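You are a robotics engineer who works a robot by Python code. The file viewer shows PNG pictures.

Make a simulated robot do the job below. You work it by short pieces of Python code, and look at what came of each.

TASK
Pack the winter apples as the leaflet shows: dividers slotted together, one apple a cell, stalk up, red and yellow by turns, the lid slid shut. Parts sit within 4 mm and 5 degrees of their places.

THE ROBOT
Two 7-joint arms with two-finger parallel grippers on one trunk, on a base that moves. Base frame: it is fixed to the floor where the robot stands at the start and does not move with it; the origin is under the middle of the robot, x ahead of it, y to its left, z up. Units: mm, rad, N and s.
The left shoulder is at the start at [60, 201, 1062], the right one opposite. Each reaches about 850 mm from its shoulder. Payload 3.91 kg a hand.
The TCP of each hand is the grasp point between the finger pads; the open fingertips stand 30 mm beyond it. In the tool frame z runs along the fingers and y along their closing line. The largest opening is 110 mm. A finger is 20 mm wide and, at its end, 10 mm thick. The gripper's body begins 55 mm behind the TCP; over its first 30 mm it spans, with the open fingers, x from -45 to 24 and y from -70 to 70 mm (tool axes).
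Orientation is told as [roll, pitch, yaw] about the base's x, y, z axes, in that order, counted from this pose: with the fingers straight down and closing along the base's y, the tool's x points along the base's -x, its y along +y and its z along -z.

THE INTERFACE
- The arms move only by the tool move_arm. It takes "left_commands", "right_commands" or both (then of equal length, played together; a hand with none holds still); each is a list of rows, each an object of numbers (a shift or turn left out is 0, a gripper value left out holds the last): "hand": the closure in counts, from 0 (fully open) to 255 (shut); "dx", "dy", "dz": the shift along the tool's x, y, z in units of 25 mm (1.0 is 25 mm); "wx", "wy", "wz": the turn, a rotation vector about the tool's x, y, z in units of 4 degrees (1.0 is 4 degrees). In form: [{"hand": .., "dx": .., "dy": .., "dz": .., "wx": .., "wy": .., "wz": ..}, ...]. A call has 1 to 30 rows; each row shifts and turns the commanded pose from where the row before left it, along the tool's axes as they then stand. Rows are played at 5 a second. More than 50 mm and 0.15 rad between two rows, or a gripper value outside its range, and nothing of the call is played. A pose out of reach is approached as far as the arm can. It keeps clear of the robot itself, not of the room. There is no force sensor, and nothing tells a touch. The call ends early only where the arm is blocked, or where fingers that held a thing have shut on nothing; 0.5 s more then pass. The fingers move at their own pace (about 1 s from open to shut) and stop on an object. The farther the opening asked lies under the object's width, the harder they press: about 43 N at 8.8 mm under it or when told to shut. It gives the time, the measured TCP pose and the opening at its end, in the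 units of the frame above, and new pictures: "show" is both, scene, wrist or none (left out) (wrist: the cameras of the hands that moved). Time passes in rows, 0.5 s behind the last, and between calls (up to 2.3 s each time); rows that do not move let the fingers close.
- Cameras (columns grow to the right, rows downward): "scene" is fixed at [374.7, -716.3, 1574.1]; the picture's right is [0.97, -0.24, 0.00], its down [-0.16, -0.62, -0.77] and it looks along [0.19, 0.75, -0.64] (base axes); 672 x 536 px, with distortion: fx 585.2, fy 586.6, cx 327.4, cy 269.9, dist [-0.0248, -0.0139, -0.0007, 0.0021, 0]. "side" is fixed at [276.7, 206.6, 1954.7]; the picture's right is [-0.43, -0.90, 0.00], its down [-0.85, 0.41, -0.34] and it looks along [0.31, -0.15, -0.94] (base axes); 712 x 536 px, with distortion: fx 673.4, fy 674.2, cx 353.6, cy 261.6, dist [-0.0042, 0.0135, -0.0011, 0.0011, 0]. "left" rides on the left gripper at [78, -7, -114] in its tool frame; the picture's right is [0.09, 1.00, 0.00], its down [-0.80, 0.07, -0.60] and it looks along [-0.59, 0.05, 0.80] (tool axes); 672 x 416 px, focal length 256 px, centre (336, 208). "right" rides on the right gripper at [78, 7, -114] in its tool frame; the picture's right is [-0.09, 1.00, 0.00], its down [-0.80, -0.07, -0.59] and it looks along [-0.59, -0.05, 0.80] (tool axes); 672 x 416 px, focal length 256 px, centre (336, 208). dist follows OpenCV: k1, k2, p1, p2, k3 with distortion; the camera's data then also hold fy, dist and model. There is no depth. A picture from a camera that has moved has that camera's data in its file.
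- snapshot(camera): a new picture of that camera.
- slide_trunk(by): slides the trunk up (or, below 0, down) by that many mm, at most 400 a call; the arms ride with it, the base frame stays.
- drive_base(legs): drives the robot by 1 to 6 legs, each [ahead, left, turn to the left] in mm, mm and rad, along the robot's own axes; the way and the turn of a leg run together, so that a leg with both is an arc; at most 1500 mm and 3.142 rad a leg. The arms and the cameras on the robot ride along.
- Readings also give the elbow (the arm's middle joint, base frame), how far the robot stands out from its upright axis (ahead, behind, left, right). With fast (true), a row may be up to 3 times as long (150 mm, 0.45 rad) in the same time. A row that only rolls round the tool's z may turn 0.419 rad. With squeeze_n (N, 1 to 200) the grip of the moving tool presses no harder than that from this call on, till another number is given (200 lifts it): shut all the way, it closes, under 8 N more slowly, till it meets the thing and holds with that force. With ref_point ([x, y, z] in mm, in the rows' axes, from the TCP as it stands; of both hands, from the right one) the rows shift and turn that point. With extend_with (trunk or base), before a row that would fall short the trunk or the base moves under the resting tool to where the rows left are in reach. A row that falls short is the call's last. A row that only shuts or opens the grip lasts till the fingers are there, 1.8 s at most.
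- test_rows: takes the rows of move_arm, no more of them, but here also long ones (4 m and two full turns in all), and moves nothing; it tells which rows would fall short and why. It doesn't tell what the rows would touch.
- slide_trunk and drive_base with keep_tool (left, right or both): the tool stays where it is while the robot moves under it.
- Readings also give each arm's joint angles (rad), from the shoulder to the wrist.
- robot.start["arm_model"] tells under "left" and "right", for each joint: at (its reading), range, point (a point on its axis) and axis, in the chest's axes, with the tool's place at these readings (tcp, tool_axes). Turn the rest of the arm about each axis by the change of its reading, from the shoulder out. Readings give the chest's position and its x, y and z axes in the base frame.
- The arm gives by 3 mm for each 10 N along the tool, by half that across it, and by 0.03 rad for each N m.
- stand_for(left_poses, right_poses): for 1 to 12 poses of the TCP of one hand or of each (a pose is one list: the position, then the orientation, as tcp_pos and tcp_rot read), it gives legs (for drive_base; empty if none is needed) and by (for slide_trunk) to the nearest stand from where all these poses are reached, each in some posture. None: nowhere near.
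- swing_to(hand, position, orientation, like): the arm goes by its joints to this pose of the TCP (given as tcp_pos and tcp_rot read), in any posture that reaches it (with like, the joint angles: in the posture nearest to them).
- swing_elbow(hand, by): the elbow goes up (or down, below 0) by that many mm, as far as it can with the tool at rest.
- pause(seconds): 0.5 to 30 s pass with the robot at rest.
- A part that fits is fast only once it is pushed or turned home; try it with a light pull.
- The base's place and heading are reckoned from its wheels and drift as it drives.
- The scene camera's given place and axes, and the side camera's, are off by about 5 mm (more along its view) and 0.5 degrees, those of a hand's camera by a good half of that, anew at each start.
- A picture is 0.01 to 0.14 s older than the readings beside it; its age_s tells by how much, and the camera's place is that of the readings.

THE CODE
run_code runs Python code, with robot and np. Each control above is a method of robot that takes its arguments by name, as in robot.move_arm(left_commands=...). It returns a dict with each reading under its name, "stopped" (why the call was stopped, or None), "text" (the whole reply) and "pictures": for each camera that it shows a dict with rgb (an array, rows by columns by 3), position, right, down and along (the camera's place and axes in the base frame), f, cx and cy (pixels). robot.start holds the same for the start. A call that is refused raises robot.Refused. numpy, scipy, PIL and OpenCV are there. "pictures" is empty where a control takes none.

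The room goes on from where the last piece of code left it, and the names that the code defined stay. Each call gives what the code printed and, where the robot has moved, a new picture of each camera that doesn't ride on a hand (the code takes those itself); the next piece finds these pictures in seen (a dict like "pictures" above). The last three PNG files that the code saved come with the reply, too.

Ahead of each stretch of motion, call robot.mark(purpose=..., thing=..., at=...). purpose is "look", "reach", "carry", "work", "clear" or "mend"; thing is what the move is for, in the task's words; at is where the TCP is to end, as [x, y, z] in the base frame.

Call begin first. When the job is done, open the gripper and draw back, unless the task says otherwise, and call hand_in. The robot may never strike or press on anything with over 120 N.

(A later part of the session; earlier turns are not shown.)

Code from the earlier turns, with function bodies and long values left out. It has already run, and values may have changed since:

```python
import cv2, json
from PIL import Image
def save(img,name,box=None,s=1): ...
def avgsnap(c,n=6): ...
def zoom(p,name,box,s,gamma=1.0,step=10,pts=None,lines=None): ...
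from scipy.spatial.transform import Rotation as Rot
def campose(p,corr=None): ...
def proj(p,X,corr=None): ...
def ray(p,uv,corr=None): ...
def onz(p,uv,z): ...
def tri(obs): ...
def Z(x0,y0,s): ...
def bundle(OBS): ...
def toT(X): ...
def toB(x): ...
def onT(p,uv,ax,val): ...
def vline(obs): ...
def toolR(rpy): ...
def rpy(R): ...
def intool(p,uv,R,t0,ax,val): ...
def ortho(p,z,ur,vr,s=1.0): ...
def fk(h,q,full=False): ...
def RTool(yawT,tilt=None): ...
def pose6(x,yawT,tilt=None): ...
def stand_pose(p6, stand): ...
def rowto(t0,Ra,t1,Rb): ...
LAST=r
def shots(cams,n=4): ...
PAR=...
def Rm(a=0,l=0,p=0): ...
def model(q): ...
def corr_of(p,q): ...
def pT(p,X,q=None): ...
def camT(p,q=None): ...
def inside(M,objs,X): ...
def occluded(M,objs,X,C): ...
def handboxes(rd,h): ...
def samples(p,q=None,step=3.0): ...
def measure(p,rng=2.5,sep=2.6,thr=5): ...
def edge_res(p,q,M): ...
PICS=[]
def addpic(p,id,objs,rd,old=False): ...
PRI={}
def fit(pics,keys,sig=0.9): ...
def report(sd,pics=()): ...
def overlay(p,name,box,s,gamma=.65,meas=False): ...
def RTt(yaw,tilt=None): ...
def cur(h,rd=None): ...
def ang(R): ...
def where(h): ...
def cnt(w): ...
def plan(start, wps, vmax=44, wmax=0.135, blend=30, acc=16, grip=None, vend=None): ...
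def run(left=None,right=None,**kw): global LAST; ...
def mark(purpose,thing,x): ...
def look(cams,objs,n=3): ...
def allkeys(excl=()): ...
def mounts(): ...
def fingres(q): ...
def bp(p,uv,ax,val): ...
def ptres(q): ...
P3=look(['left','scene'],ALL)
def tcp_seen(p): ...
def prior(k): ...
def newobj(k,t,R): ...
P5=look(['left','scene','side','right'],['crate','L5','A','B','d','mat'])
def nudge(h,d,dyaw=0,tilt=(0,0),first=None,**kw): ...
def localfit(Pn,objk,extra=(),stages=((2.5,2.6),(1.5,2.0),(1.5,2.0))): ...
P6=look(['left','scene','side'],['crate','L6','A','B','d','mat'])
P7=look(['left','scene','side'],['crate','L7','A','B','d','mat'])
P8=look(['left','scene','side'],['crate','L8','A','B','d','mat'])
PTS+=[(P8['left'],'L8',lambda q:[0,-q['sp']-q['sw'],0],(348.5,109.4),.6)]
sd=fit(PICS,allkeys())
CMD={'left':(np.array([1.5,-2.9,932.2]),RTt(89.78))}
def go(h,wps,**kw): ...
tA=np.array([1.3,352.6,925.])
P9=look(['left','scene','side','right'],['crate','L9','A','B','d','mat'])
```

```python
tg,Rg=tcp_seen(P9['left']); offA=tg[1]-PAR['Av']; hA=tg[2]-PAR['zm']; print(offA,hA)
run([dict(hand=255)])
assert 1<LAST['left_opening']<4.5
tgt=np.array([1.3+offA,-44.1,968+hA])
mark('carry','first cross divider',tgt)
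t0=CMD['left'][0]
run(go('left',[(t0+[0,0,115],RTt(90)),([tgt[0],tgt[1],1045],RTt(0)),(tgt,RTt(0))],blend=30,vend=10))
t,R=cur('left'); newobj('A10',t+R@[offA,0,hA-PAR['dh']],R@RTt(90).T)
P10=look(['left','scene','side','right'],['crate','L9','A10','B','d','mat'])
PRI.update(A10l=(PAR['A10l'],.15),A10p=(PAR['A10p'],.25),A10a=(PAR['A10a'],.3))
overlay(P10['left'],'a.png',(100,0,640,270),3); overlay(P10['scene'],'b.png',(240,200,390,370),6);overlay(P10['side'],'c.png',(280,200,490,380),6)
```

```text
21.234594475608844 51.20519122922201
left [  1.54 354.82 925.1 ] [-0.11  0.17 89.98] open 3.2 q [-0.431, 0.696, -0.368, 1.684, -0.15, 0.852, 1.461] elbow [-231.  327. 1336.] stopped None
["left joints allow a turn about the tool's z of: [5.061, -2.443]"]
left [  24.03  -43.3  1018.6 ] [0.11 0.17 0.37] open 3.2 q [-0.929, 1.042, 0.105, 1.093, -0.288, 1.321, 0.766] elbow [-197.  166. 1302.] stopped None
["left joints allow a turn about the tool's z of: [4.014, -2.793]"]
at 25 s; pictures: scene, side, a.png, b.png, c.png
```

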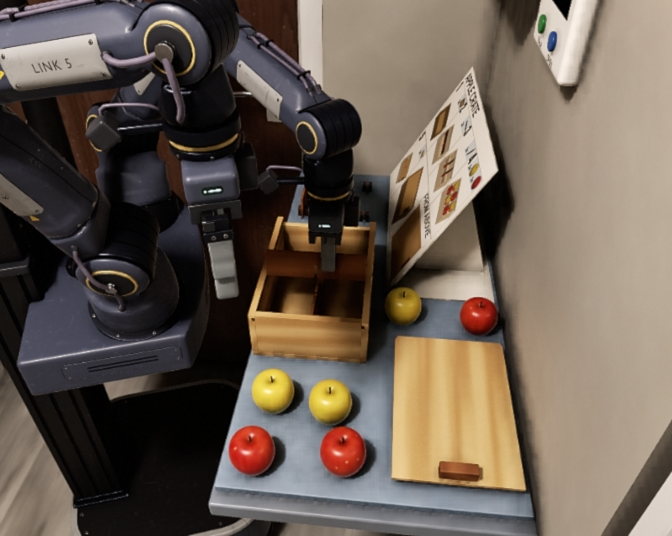

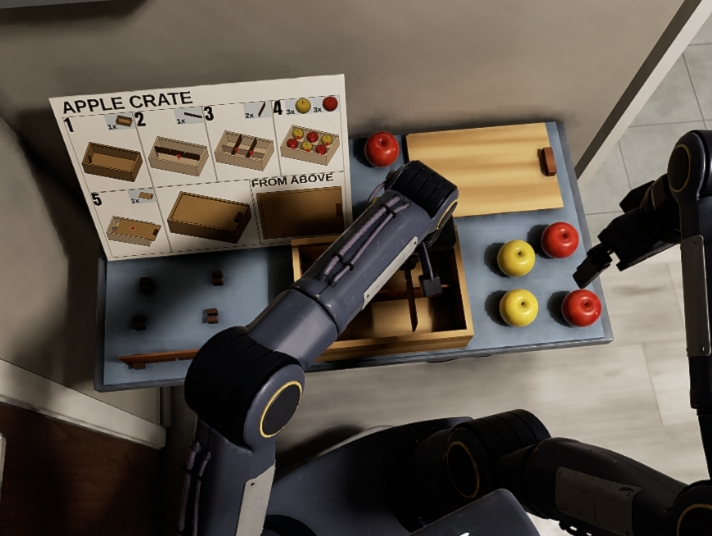

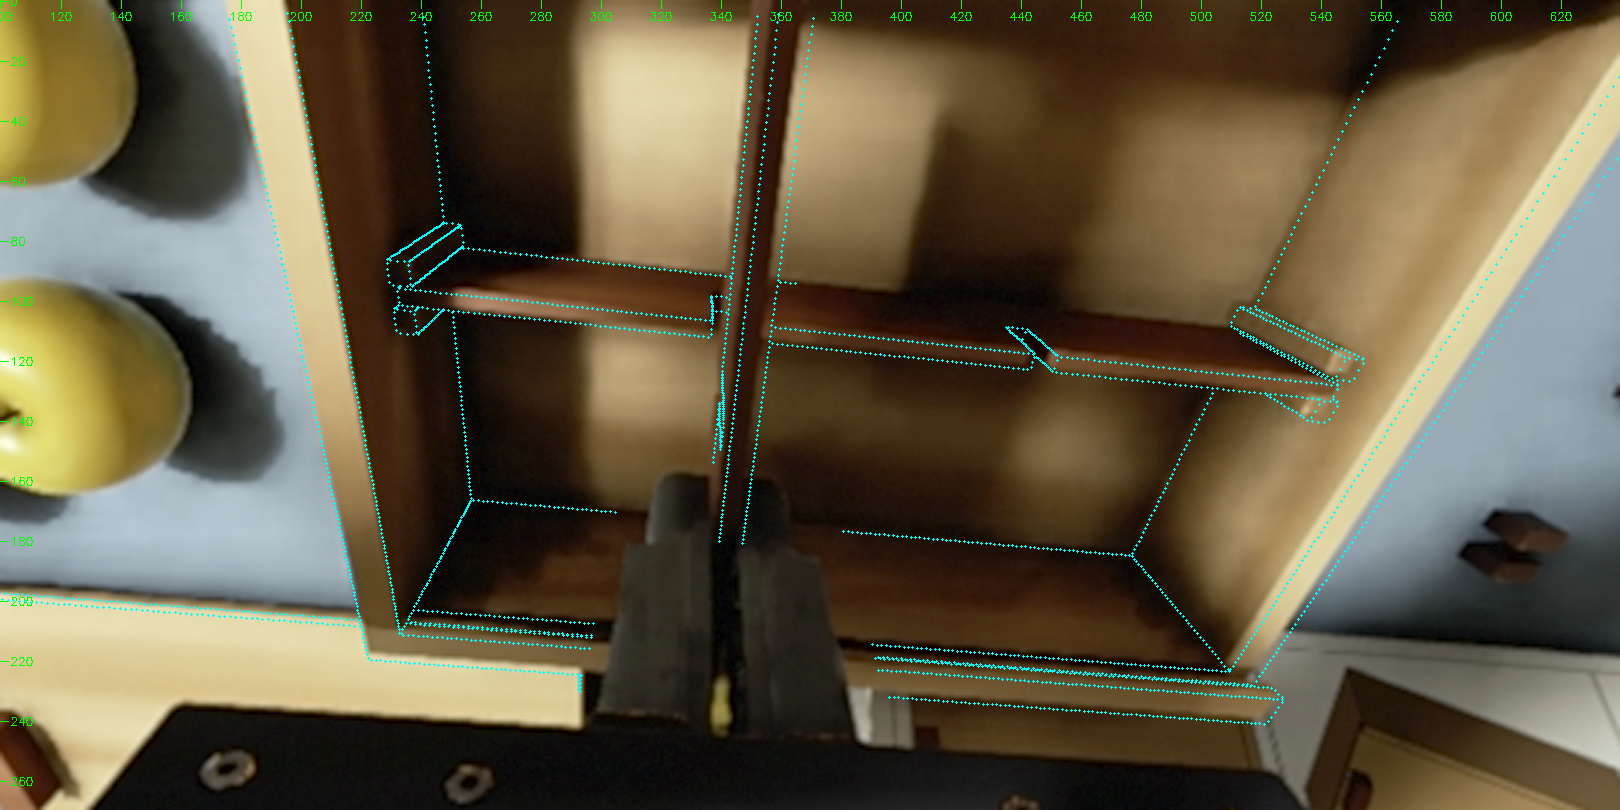

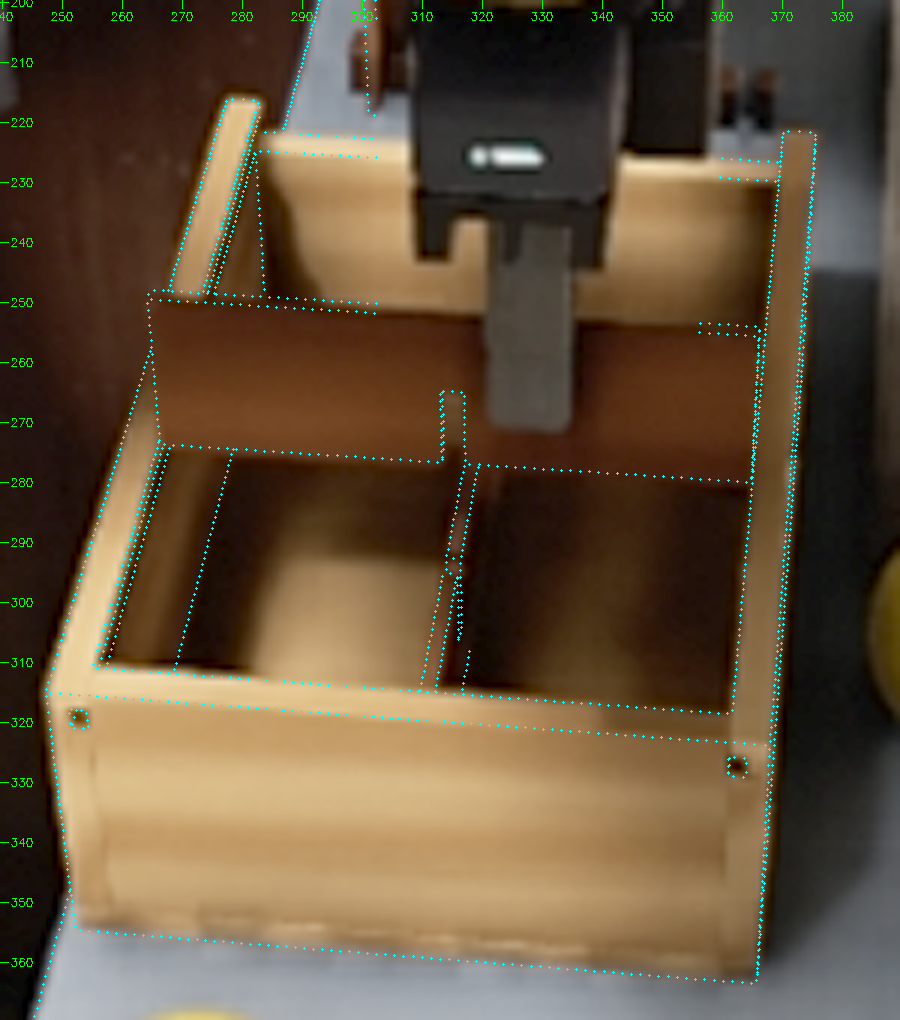

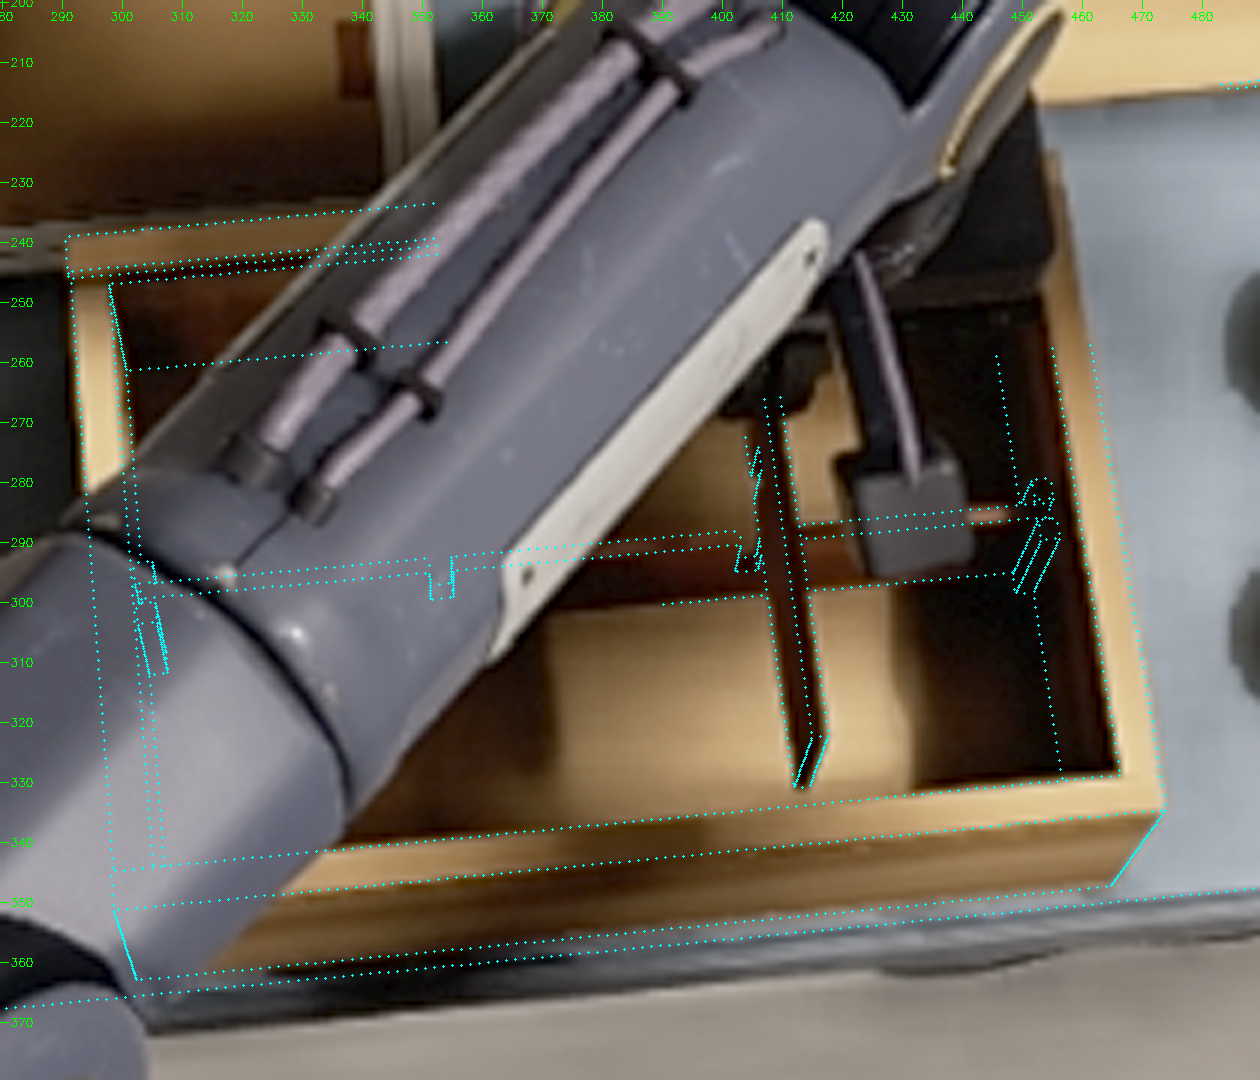

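```python
def armmask(p,rd):
    ms=[]
    for h in('left','right'):
        t,R=cur(h,rd); wr=t-R[:,2]*205; el=toT(rd[h+'_elbow']); camp=t+R@[88,-8 if h=='left' else 8,-125]
        sh=toT(np.array(rd['chest position'])+[59,201 if h=='left' else -201,0])
        for a,b,ra,rb in[(el,wr,62,56),(sh,el,62,64),(camp,t-R[:,2]*140,22,14)]:
            if p['cam']==h: continue
            Rc,C=camT(p); pts=[]
            for c,r_ in((a,ra),(b,rb)):
                if (c-C)@Rc[:,2]<80: continue
                d=(c-C)/np.linalg.norm(c-C); e1=np.cross(d,[0.1,0.2,1]); e1/=np.linalg.norm(e1); e2=np.cross(d,e1)
                pts+=[c+r_*(np.cos(x)*e1+np.sin(x)*e2) for x in np.linspace(0,6.28,12)]
            if len(pts)==24:
                Q=(np.array(pts)-C)@Rc; uv=Q[:,:2]/np.maximum(Q[:,2:],10)*p['f']+[p['cx'],p['cy']]
                ms.append(cv2.convexHull(uv.astype(np.float32))[:,0])
    return ms
WIDE=((7,8),(4,5),(2.5,2.6),(1.5,2))
def heldfit(Pn,k,off,hh,also=()):
    for p in Pn.values(): p['mask']=armmask(p,p['rd'])
    Pn['left']['skip']=(k,'mat','d')
    localfit({'left':Pn['left']},[],stages=WIDE)
    t,R=tcp_seen(Pn['left']); newobj(k,t+R@[off,0,hh-PAR['dh']],R@RTt(90).T)
    PRI.update({k+'l':(PAR[k+'l'],.15),k+'p':(PAR[k+'p'],.25),k+'a':(PAR[k+'a'],.2),k+'z':(PAR[k+'z'],.7)})
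    print('by grip',[round(PAR[k+s],2) for s in 'uvzalp'])
    Pn['left']['skip']=('mat','d')
    localfit(Pn,[k]+list(also),stages=((2,2.4),(1.5,2),(1.5,2)))
PRI.update(L9p=(0,.05),L9l=(0,.4))
heldfit(P10,'A10',offA,hA,['L9'])
sd=fit(PICS,allkeys()); print({k:round(PAR[k],2) for k in PAR if k.startswith(('A10','L9','c','z','left','SL'))}); t,R=tcp_seen(P10['left']); print(t,ang(R))
overlay(P10['left'],'a.png',(220,60,560,240),4.6,.5); overlay(P10['scene'],'b.png',(250,235,380,325),11,.5)
```

```text
[('p9le', 590, 0.16)]
left seen [  23.5   -43.45 1018.69] [0.2  0.08 0.24]
by grip [np.float64(2.26), np.float64(-43.53), np.float64(95.07), np.float64(-89.76), np.float64(0.2), np.float64(-0.08)]
L9u=1.39±0.33  L9v=-1.63±0.55  L9z=8.36±1.19  L9a=-0.16±0.07  L9l=-0.07±0.19  L9p=0.00±0.05  A10u=2.54±0.88  A10v=-43.46±0.17  A10z=94.54±0.47  A10a=-89.71±0.14  A10l=0.16±0.11  A10p=-0.03±0.24
[('p9le', 741, 0.17), ('p9sc', 720, 0.09), ('p9si', 559, 0.12), ('p9ri', 542, 0.13)]
left seen [  23.54  -43.47 1018.66] [0.21 0.07 0.24]
right seen [ -66.07 -281.07 1214.36] [ 0.1  -0.05 19.92]
{'cu': 1.14, 'cv': -2.75, 'ca': -0.05, 'zt': 959.55, 'zf': 880.14, 'zm': 872.3, 'zl': 947.85, 'zg': 954.36, 'SL': 79.57, 'left0': -0.95, 'left1': -1.16, 'left2': 3.18, 'left3': -4.68, 'left4': 0.79, 'left5': -1.62, 'L9u': 1.41, 'L9v': -1.78, 'L9z': 7.57, 'L9a': -0.21, 'L9l': -0.05, 'L9p': -0.0, 'A10u': 2.41, 'A10v': -43.61, 'A10z': 94.48, 'A10a': -89.73, 'A10l': 0.16, 'A10p': -0.03}
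[  23.29  -43.69 1018.43] [0.2  0.08 0.25]
at 25 s; pictures: a.png, b.png
```

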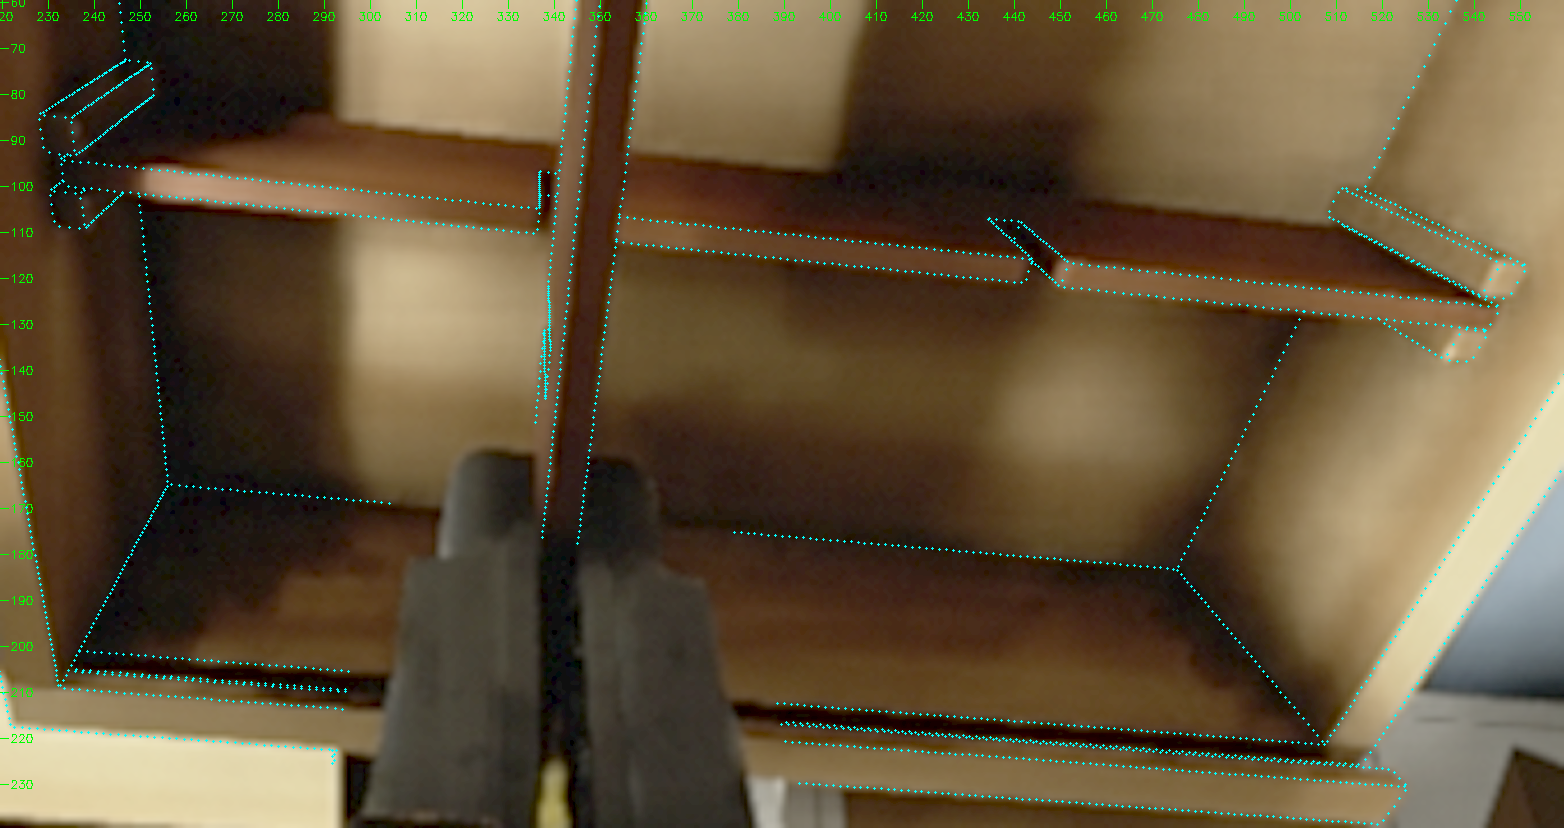

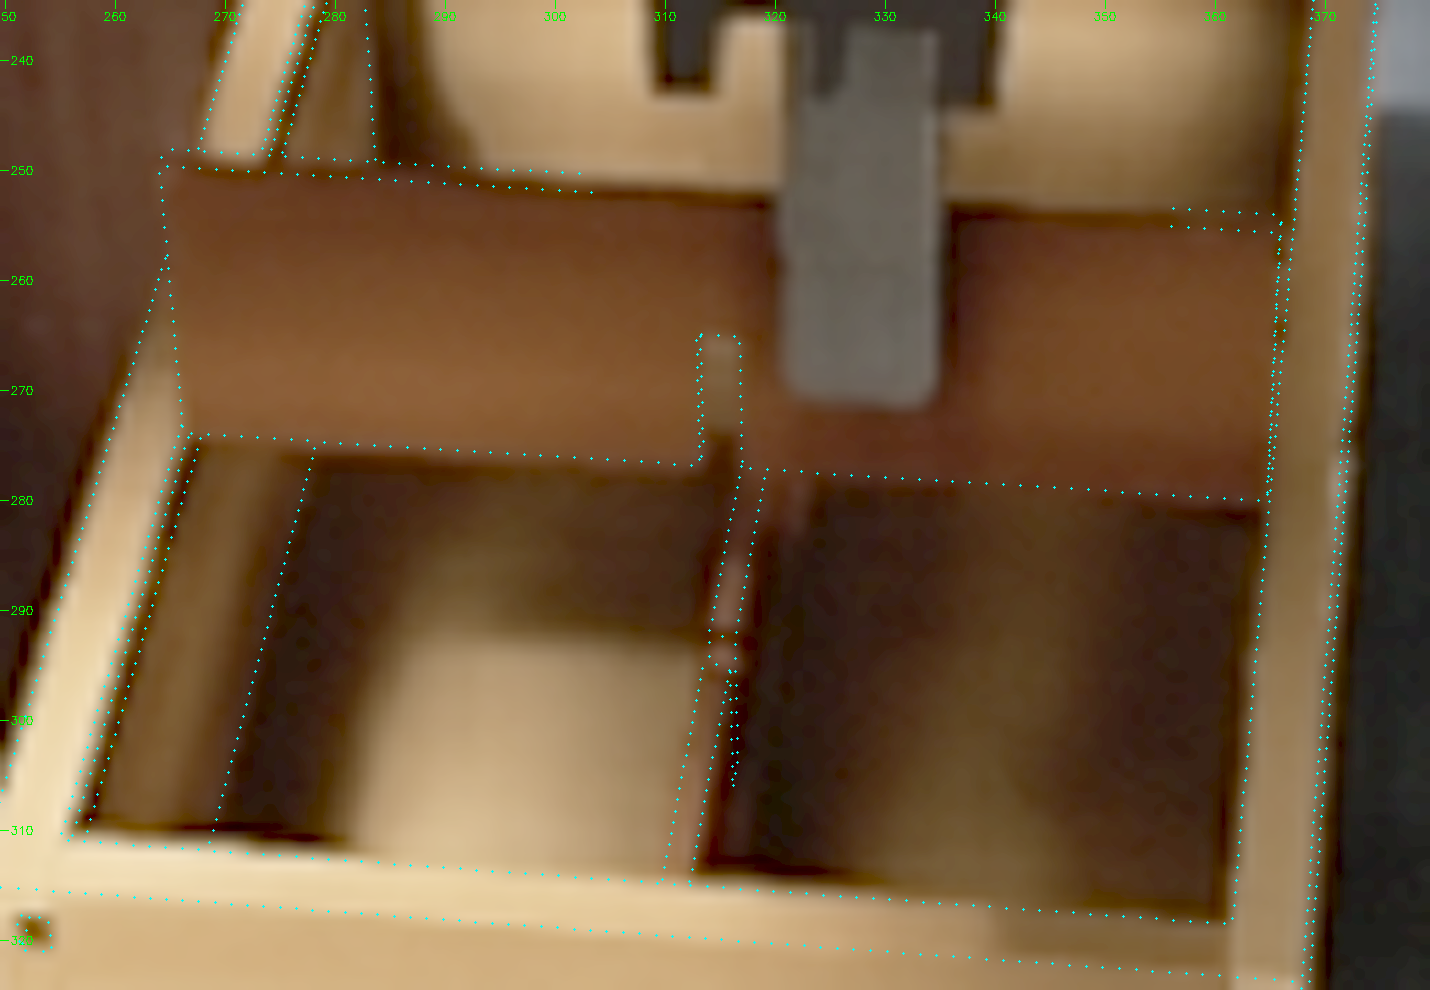

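```python
def rel(h,d,dyaw=0,tilt=(0,0),first=None,**kw):
    t,R=CMD[h]; R1=Rot.from_rotvec(np.radians([tilt[0],tilt[1],dyaw])).as_matrix()@R
    w=[(t+np.array(d,float),R1)]
    if first is not None: w=[(t+np.array(first,float),R1)]+w
    kw.setdefault('blend',1); kw.setdefault('acc',4); kw.setdefault('vmax',12); kw.setdefault('wmax',.04)
    return go(h,w,**kw)
mark('carry','first cross divider',[22.4,-43.4,932])
run(rel('left',[-1.0,0,-57],-.25,(-.15,-.05),first=[-1,0,-2.5],acc=3.5))
for s in 'uvzalp': PAR['A11'+s]=PAR['A10'+s]
PAR['A11z']-=57
P11=look(['left','scene','side'],['crate','L9','A11','B','d','mat'])
heldfit(P11,'A11',offA,hA)
overlay(P11['left'],'a.png',(160,40,660,250),3.2,.5); overlay(P11['scene'],'b.png',(250,245,380,335),11,.5)
```

```text
left [ 20.73 -41.85 962.9 ] [ 0.17  0.11 -0.32] open 3.2 q [-0.916, 1.098, 0.093, 1.182, -0.304, 1.178, 0.777] elbow [-186.  163. 1288.] stopped None
["left joints allow a turn about the tool's z of: [4.189, -2.793]"]

[('p10le', 392, 0.23)]
left seen [ 20.96 -43.49 961.78] [ 0.16  0.15 -0.29]
by grip [np.float64(-0.27), np.float64(-43.37), np.float64(38.33), np.float64(-90.29), np.float64(0.16), np.float64(-0.15)]
A11u=0.41±1.81  A11v=-43.37±0.18  A11z=38.27±0.58  A11a=-90.29±0.16  A11l=0.18±0.11  A11p=-0.13±0.25
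[('p10le', 465, 0.2), ('p10sc', 680, 0.09), ('p10si', 595, 0.12)]
left seen [ 20.98 -43.52 961.74] [ 0.17  0.14 -0.29]
at 27 s; pictures: scene, side, a.png, b.png
```

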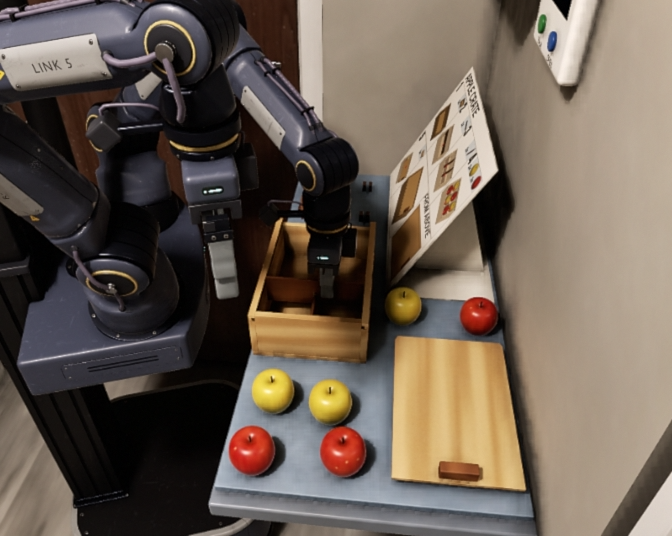

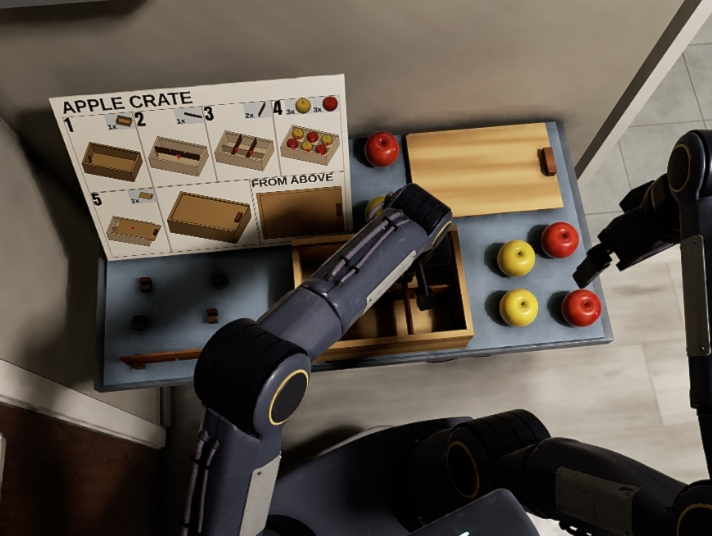

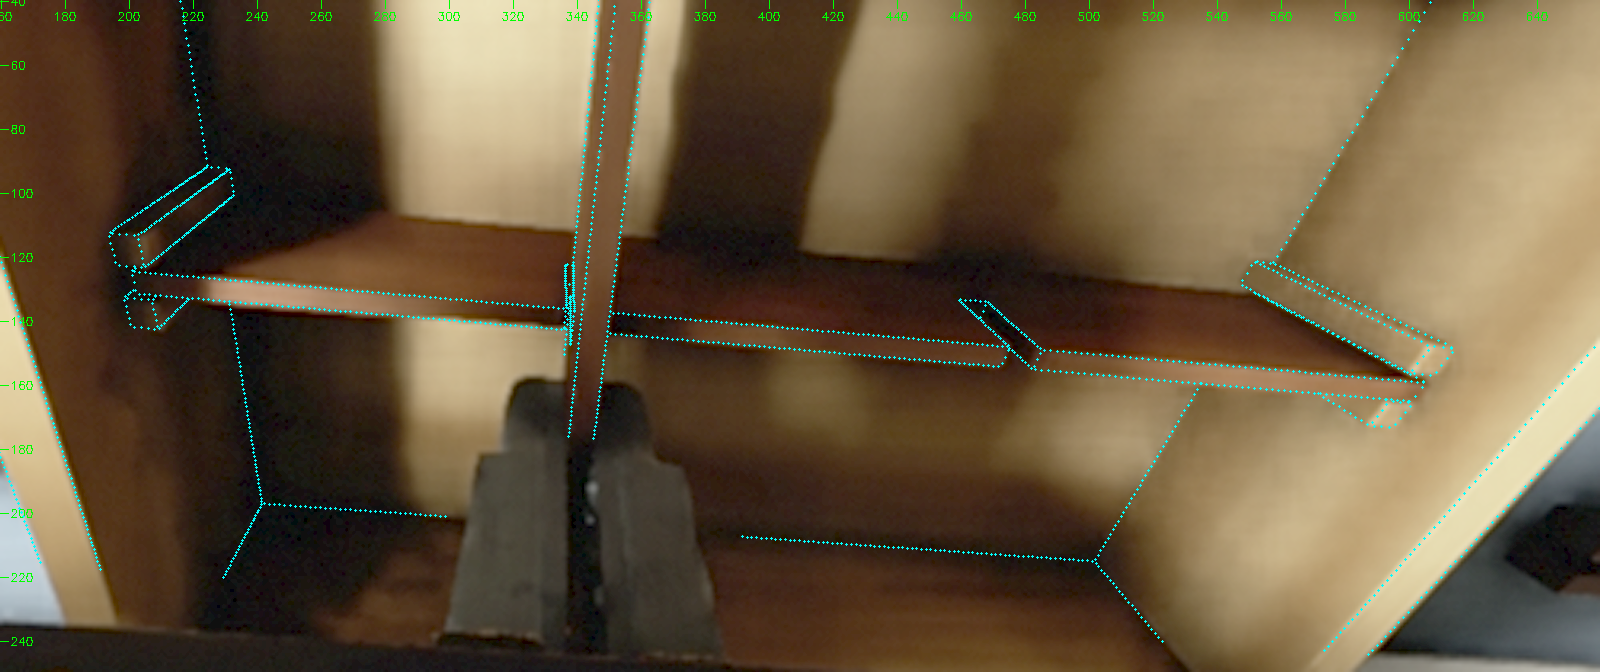

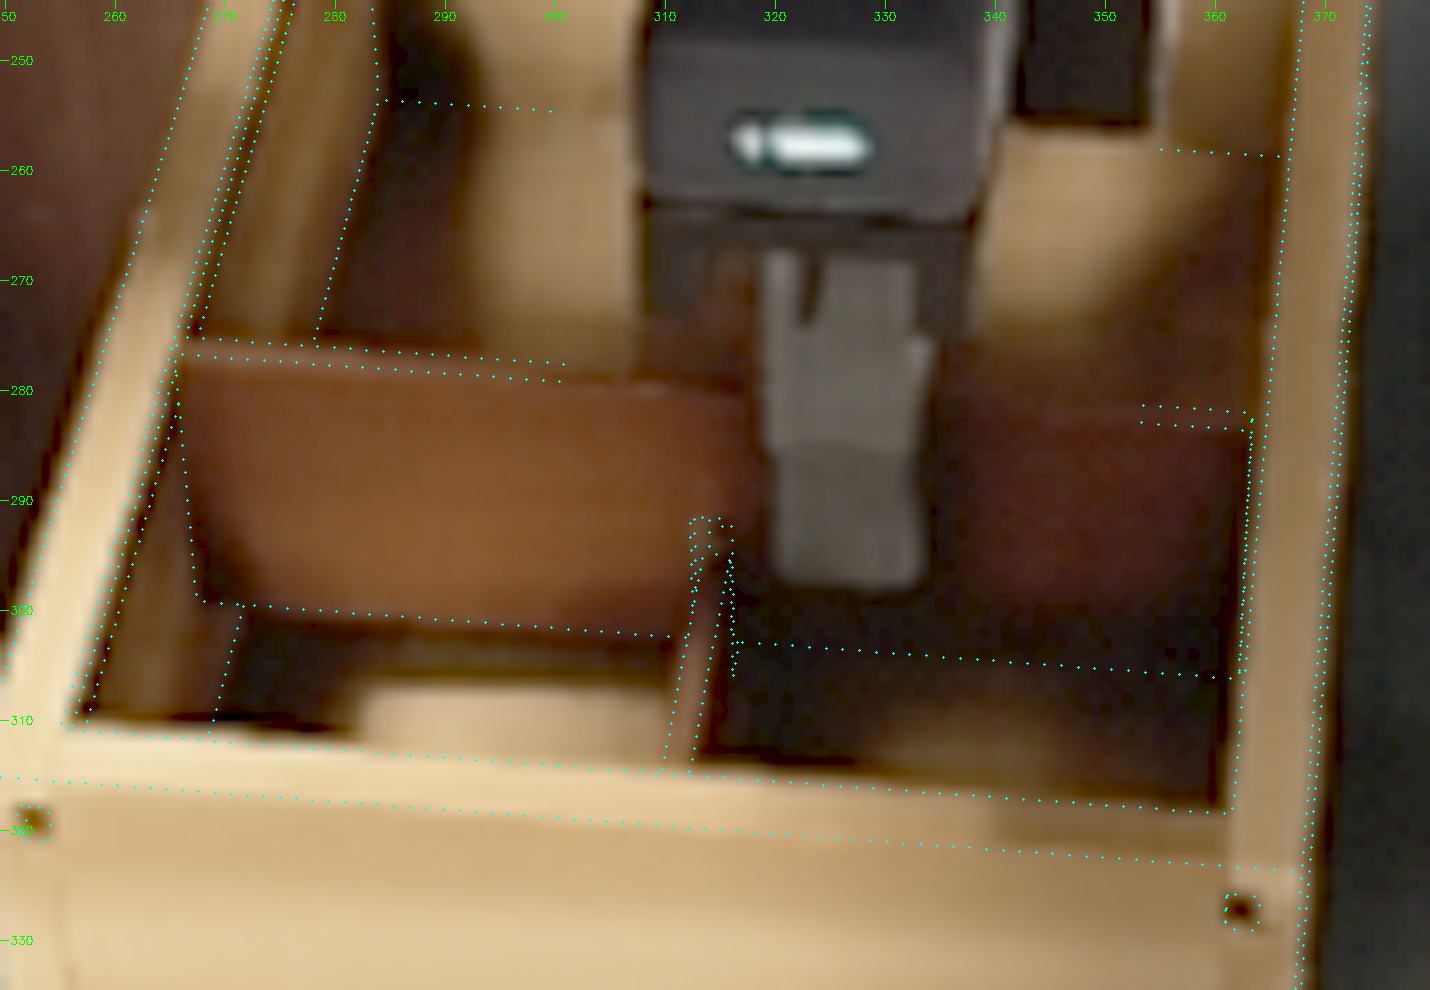

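```python
run(rel('left',[1.1,0,-31],0.1,first=[1.1,0,-2],acc=2.5,vmax=7,vend=2))
for s in 'uvzalp': PAR['A12'+s]=PAR['A11'+s]
PAR['A12z']-=30
P12=look(['left','scene','side'],['crate','L9','A12','B','d','mat'])
heldfit(P12,'A12',offA,hA)
overlay(P12['left'],'a.png',(130,40,672,260),3,.5); zoom(P12['left'],'b.png',(270,100,420,220),8,.5)
```

```text
left [ 22.33 -43.61 932.7 ] [ 0.11  0.06 -0.2 ] open 3.2 q [-0.906, 1.14, 0.084, 1.204, -0.309, 1.11, 0.778] elbow [-174.  156. 1277.] stopped None
["left joints allow a turn about the tool's z of: [4.189, -2.793]"]

[('p11le', 344, 0.23)]
left seen [ 22.05 -42.87 932.56] [ 0.02  0.17 -0.35]
by grip [np.float64(0.82), np.float64(-42.74), np.float64(9.12), np.float64(-90.35), np.float64(0.01), np.float64(-0.17)]
A12u=0.80±0.65  A12v=-42.77±0.18  A12z=9.54±0.49  A12a=-90.35±0.14  A12l=0.02±0.11  A12p=-0.18±0.24
[('p11le', 463, 0.18), ('p11sc', 669, 0.09), ('p11si', 591, 0.13)]
left seen [ 22.1  -42.98 932.47] [ 0.03  0.16 -0.35]
at 29 s; pictures: scene, side, a.png, b.png
```

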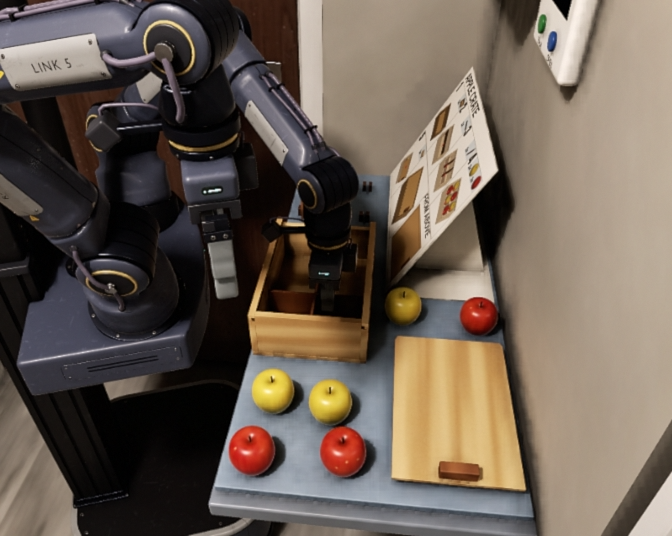

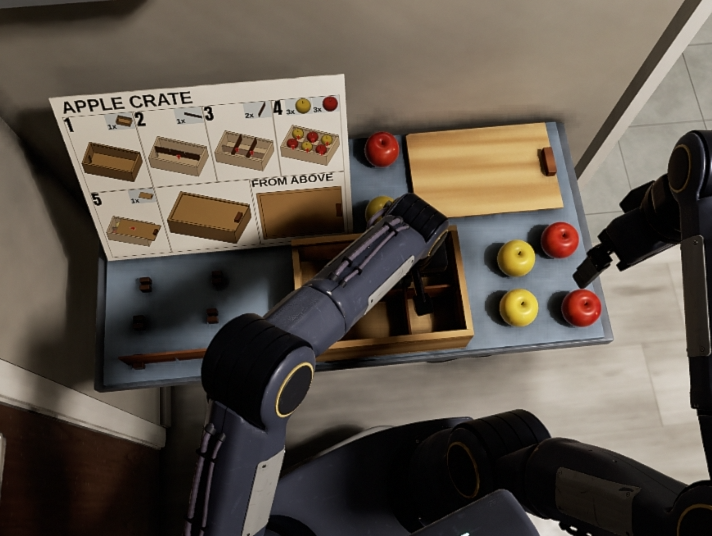

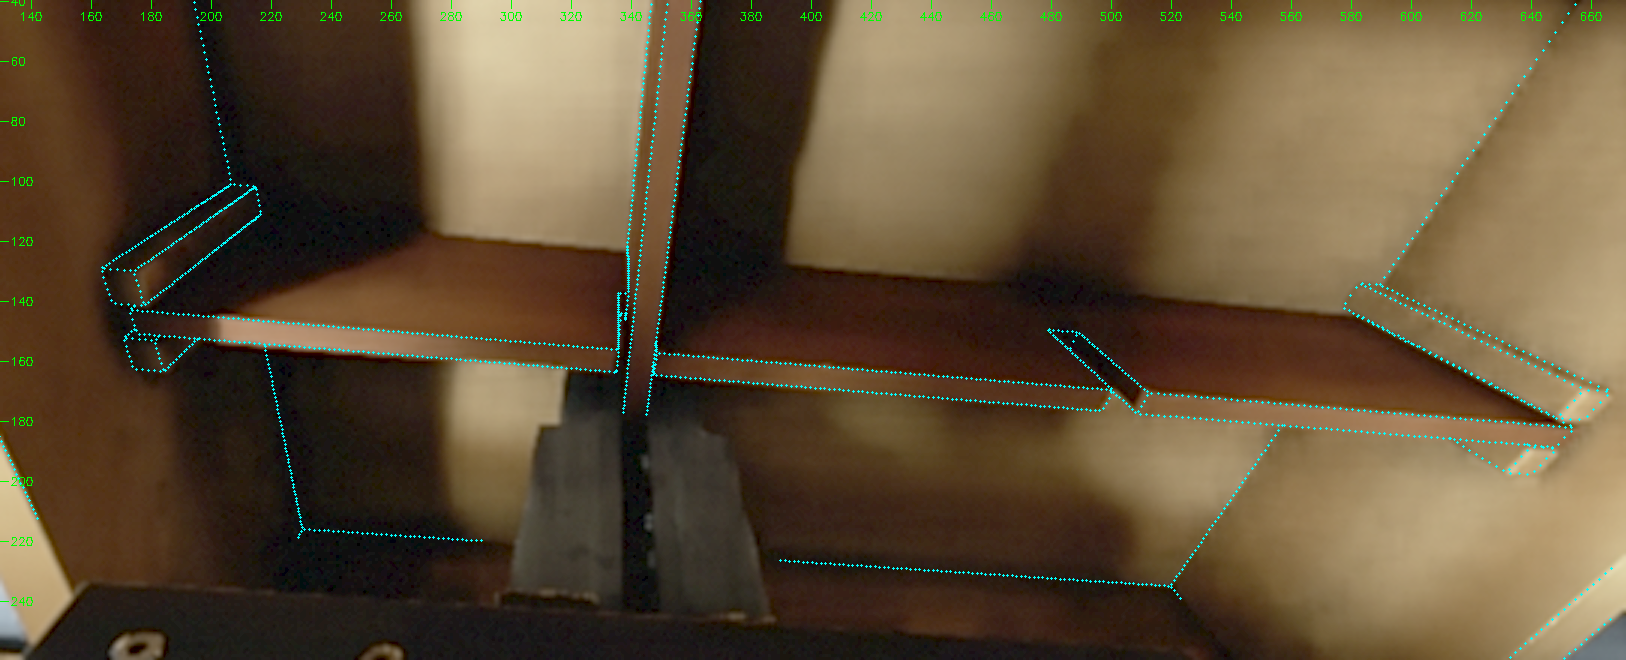

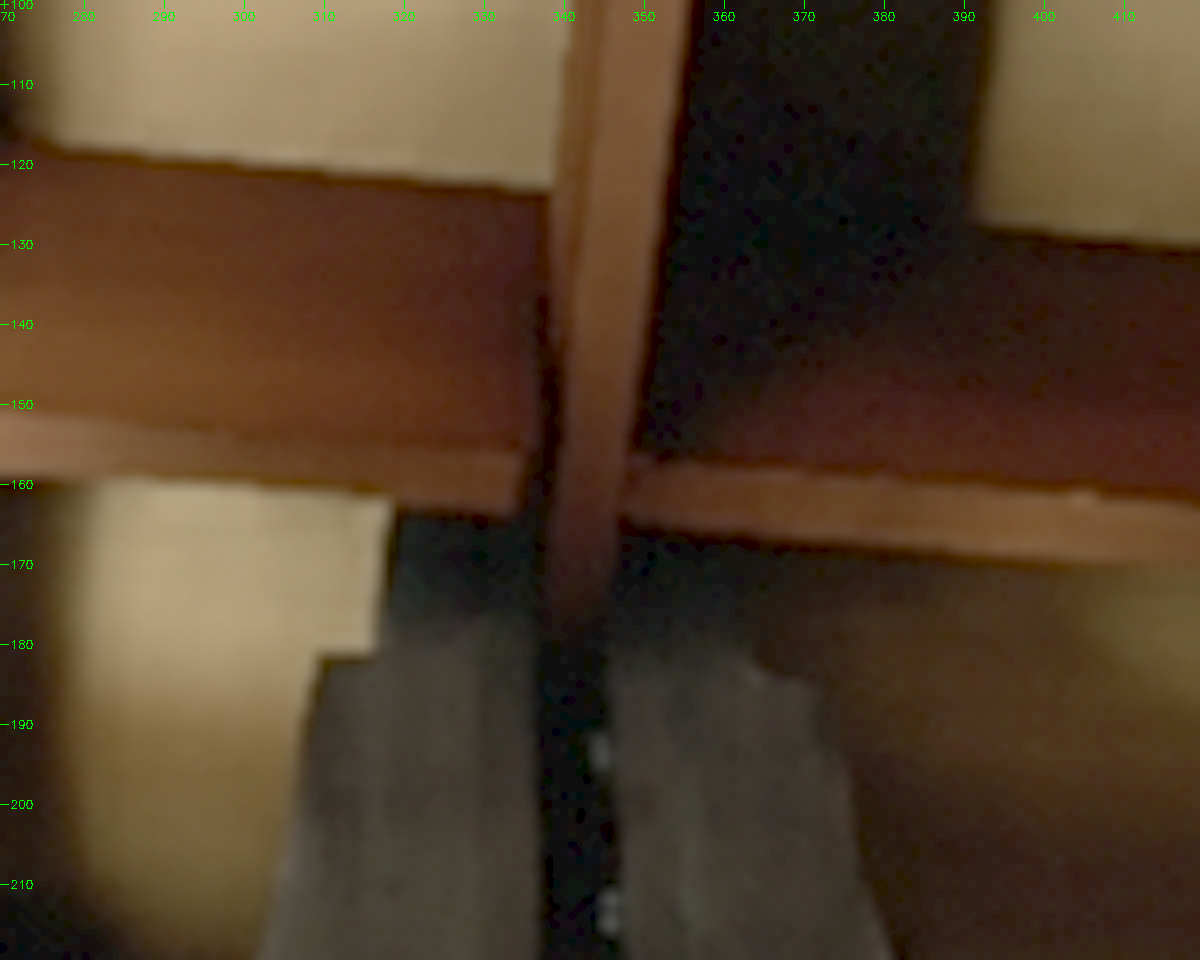

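```python
t0=CMD['left'][0]
mark('clear','first cross divider',[t0[0],t0[1],1025])
run([dict(hand=cnt(24))])
tB=np.array([-63.6,351.5,925.5])
mark('reach','second cross divider',tB)
run(go('left',[([t0[0],t0[1],1030],RTt(0)),([tB[0],tB[1],1025],RTt(90)),(tB,RTt(90))],blend=40,vend=10))
for s in 'uvzalp': PAR['A13'+s]=PAR['A12'+s]
PRI.update(A13p=(0,.05),A13l=(0,1.))
P13=look(['left','scene','side','right'],['crate','L9','A13','B','d','mat'])
P13['left']['skip']=('mat',)
for p in P13.values(): p['mask']=armmask(p,p['rd'])
localfit(P13,['A13'],stages=WIDE)
overlay(P13['left'],'a.png',(100,0,500,270),3.5); overlay(P13['side'],'b.png',(90,220,490,400),4); overlay(P13['scene'],'c.png',(240,130,390,370),5,.65)
```

```text
left [ 22.77 -42.49 929.7 ] [ 0.12  0.17 -0.2 ] open 24.3 q [-0.904, 1.143, 0.082, 1.208, -0.311, 1.105, 0.778] elbow [-175.  153. 1278.] stopped None
["left joints allow a turn about the tool's z of: [4.189, -2.793]"]
left [-65.56 354.69 923.9 ] [ 0.17 -0.   89.92] open 24.3 q [-0.468, 0.553, -0.412, 1.936, -0.208, 0.738, 1.482] elbow [-276.  336. 1359.] stopped None
["left joints allow a turn about the tool's z of: [5.061, -2.618]"]
A13u=0.14±1.22  A13v=-43.23±0.39  A13z=8.04±0.82  A13a=-90.27±0.57  A13l=-0.10±0.74  A13p=-0.00±0.05
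[('p12le', 186, 0.18), ('p12sc', 805, 0.09), ('p12si', 814, 0.12), ('p12ri', 537, 0.11)]
left seen [-64.9  353.   922.68] [ 0.14  0.14 89.94]
right seen [ -66.26 -280.6  1214.36] [ 0.07 -0.06 19.95]
at 34 s; pictures: scene, side, a.png, b.png, c.png
```

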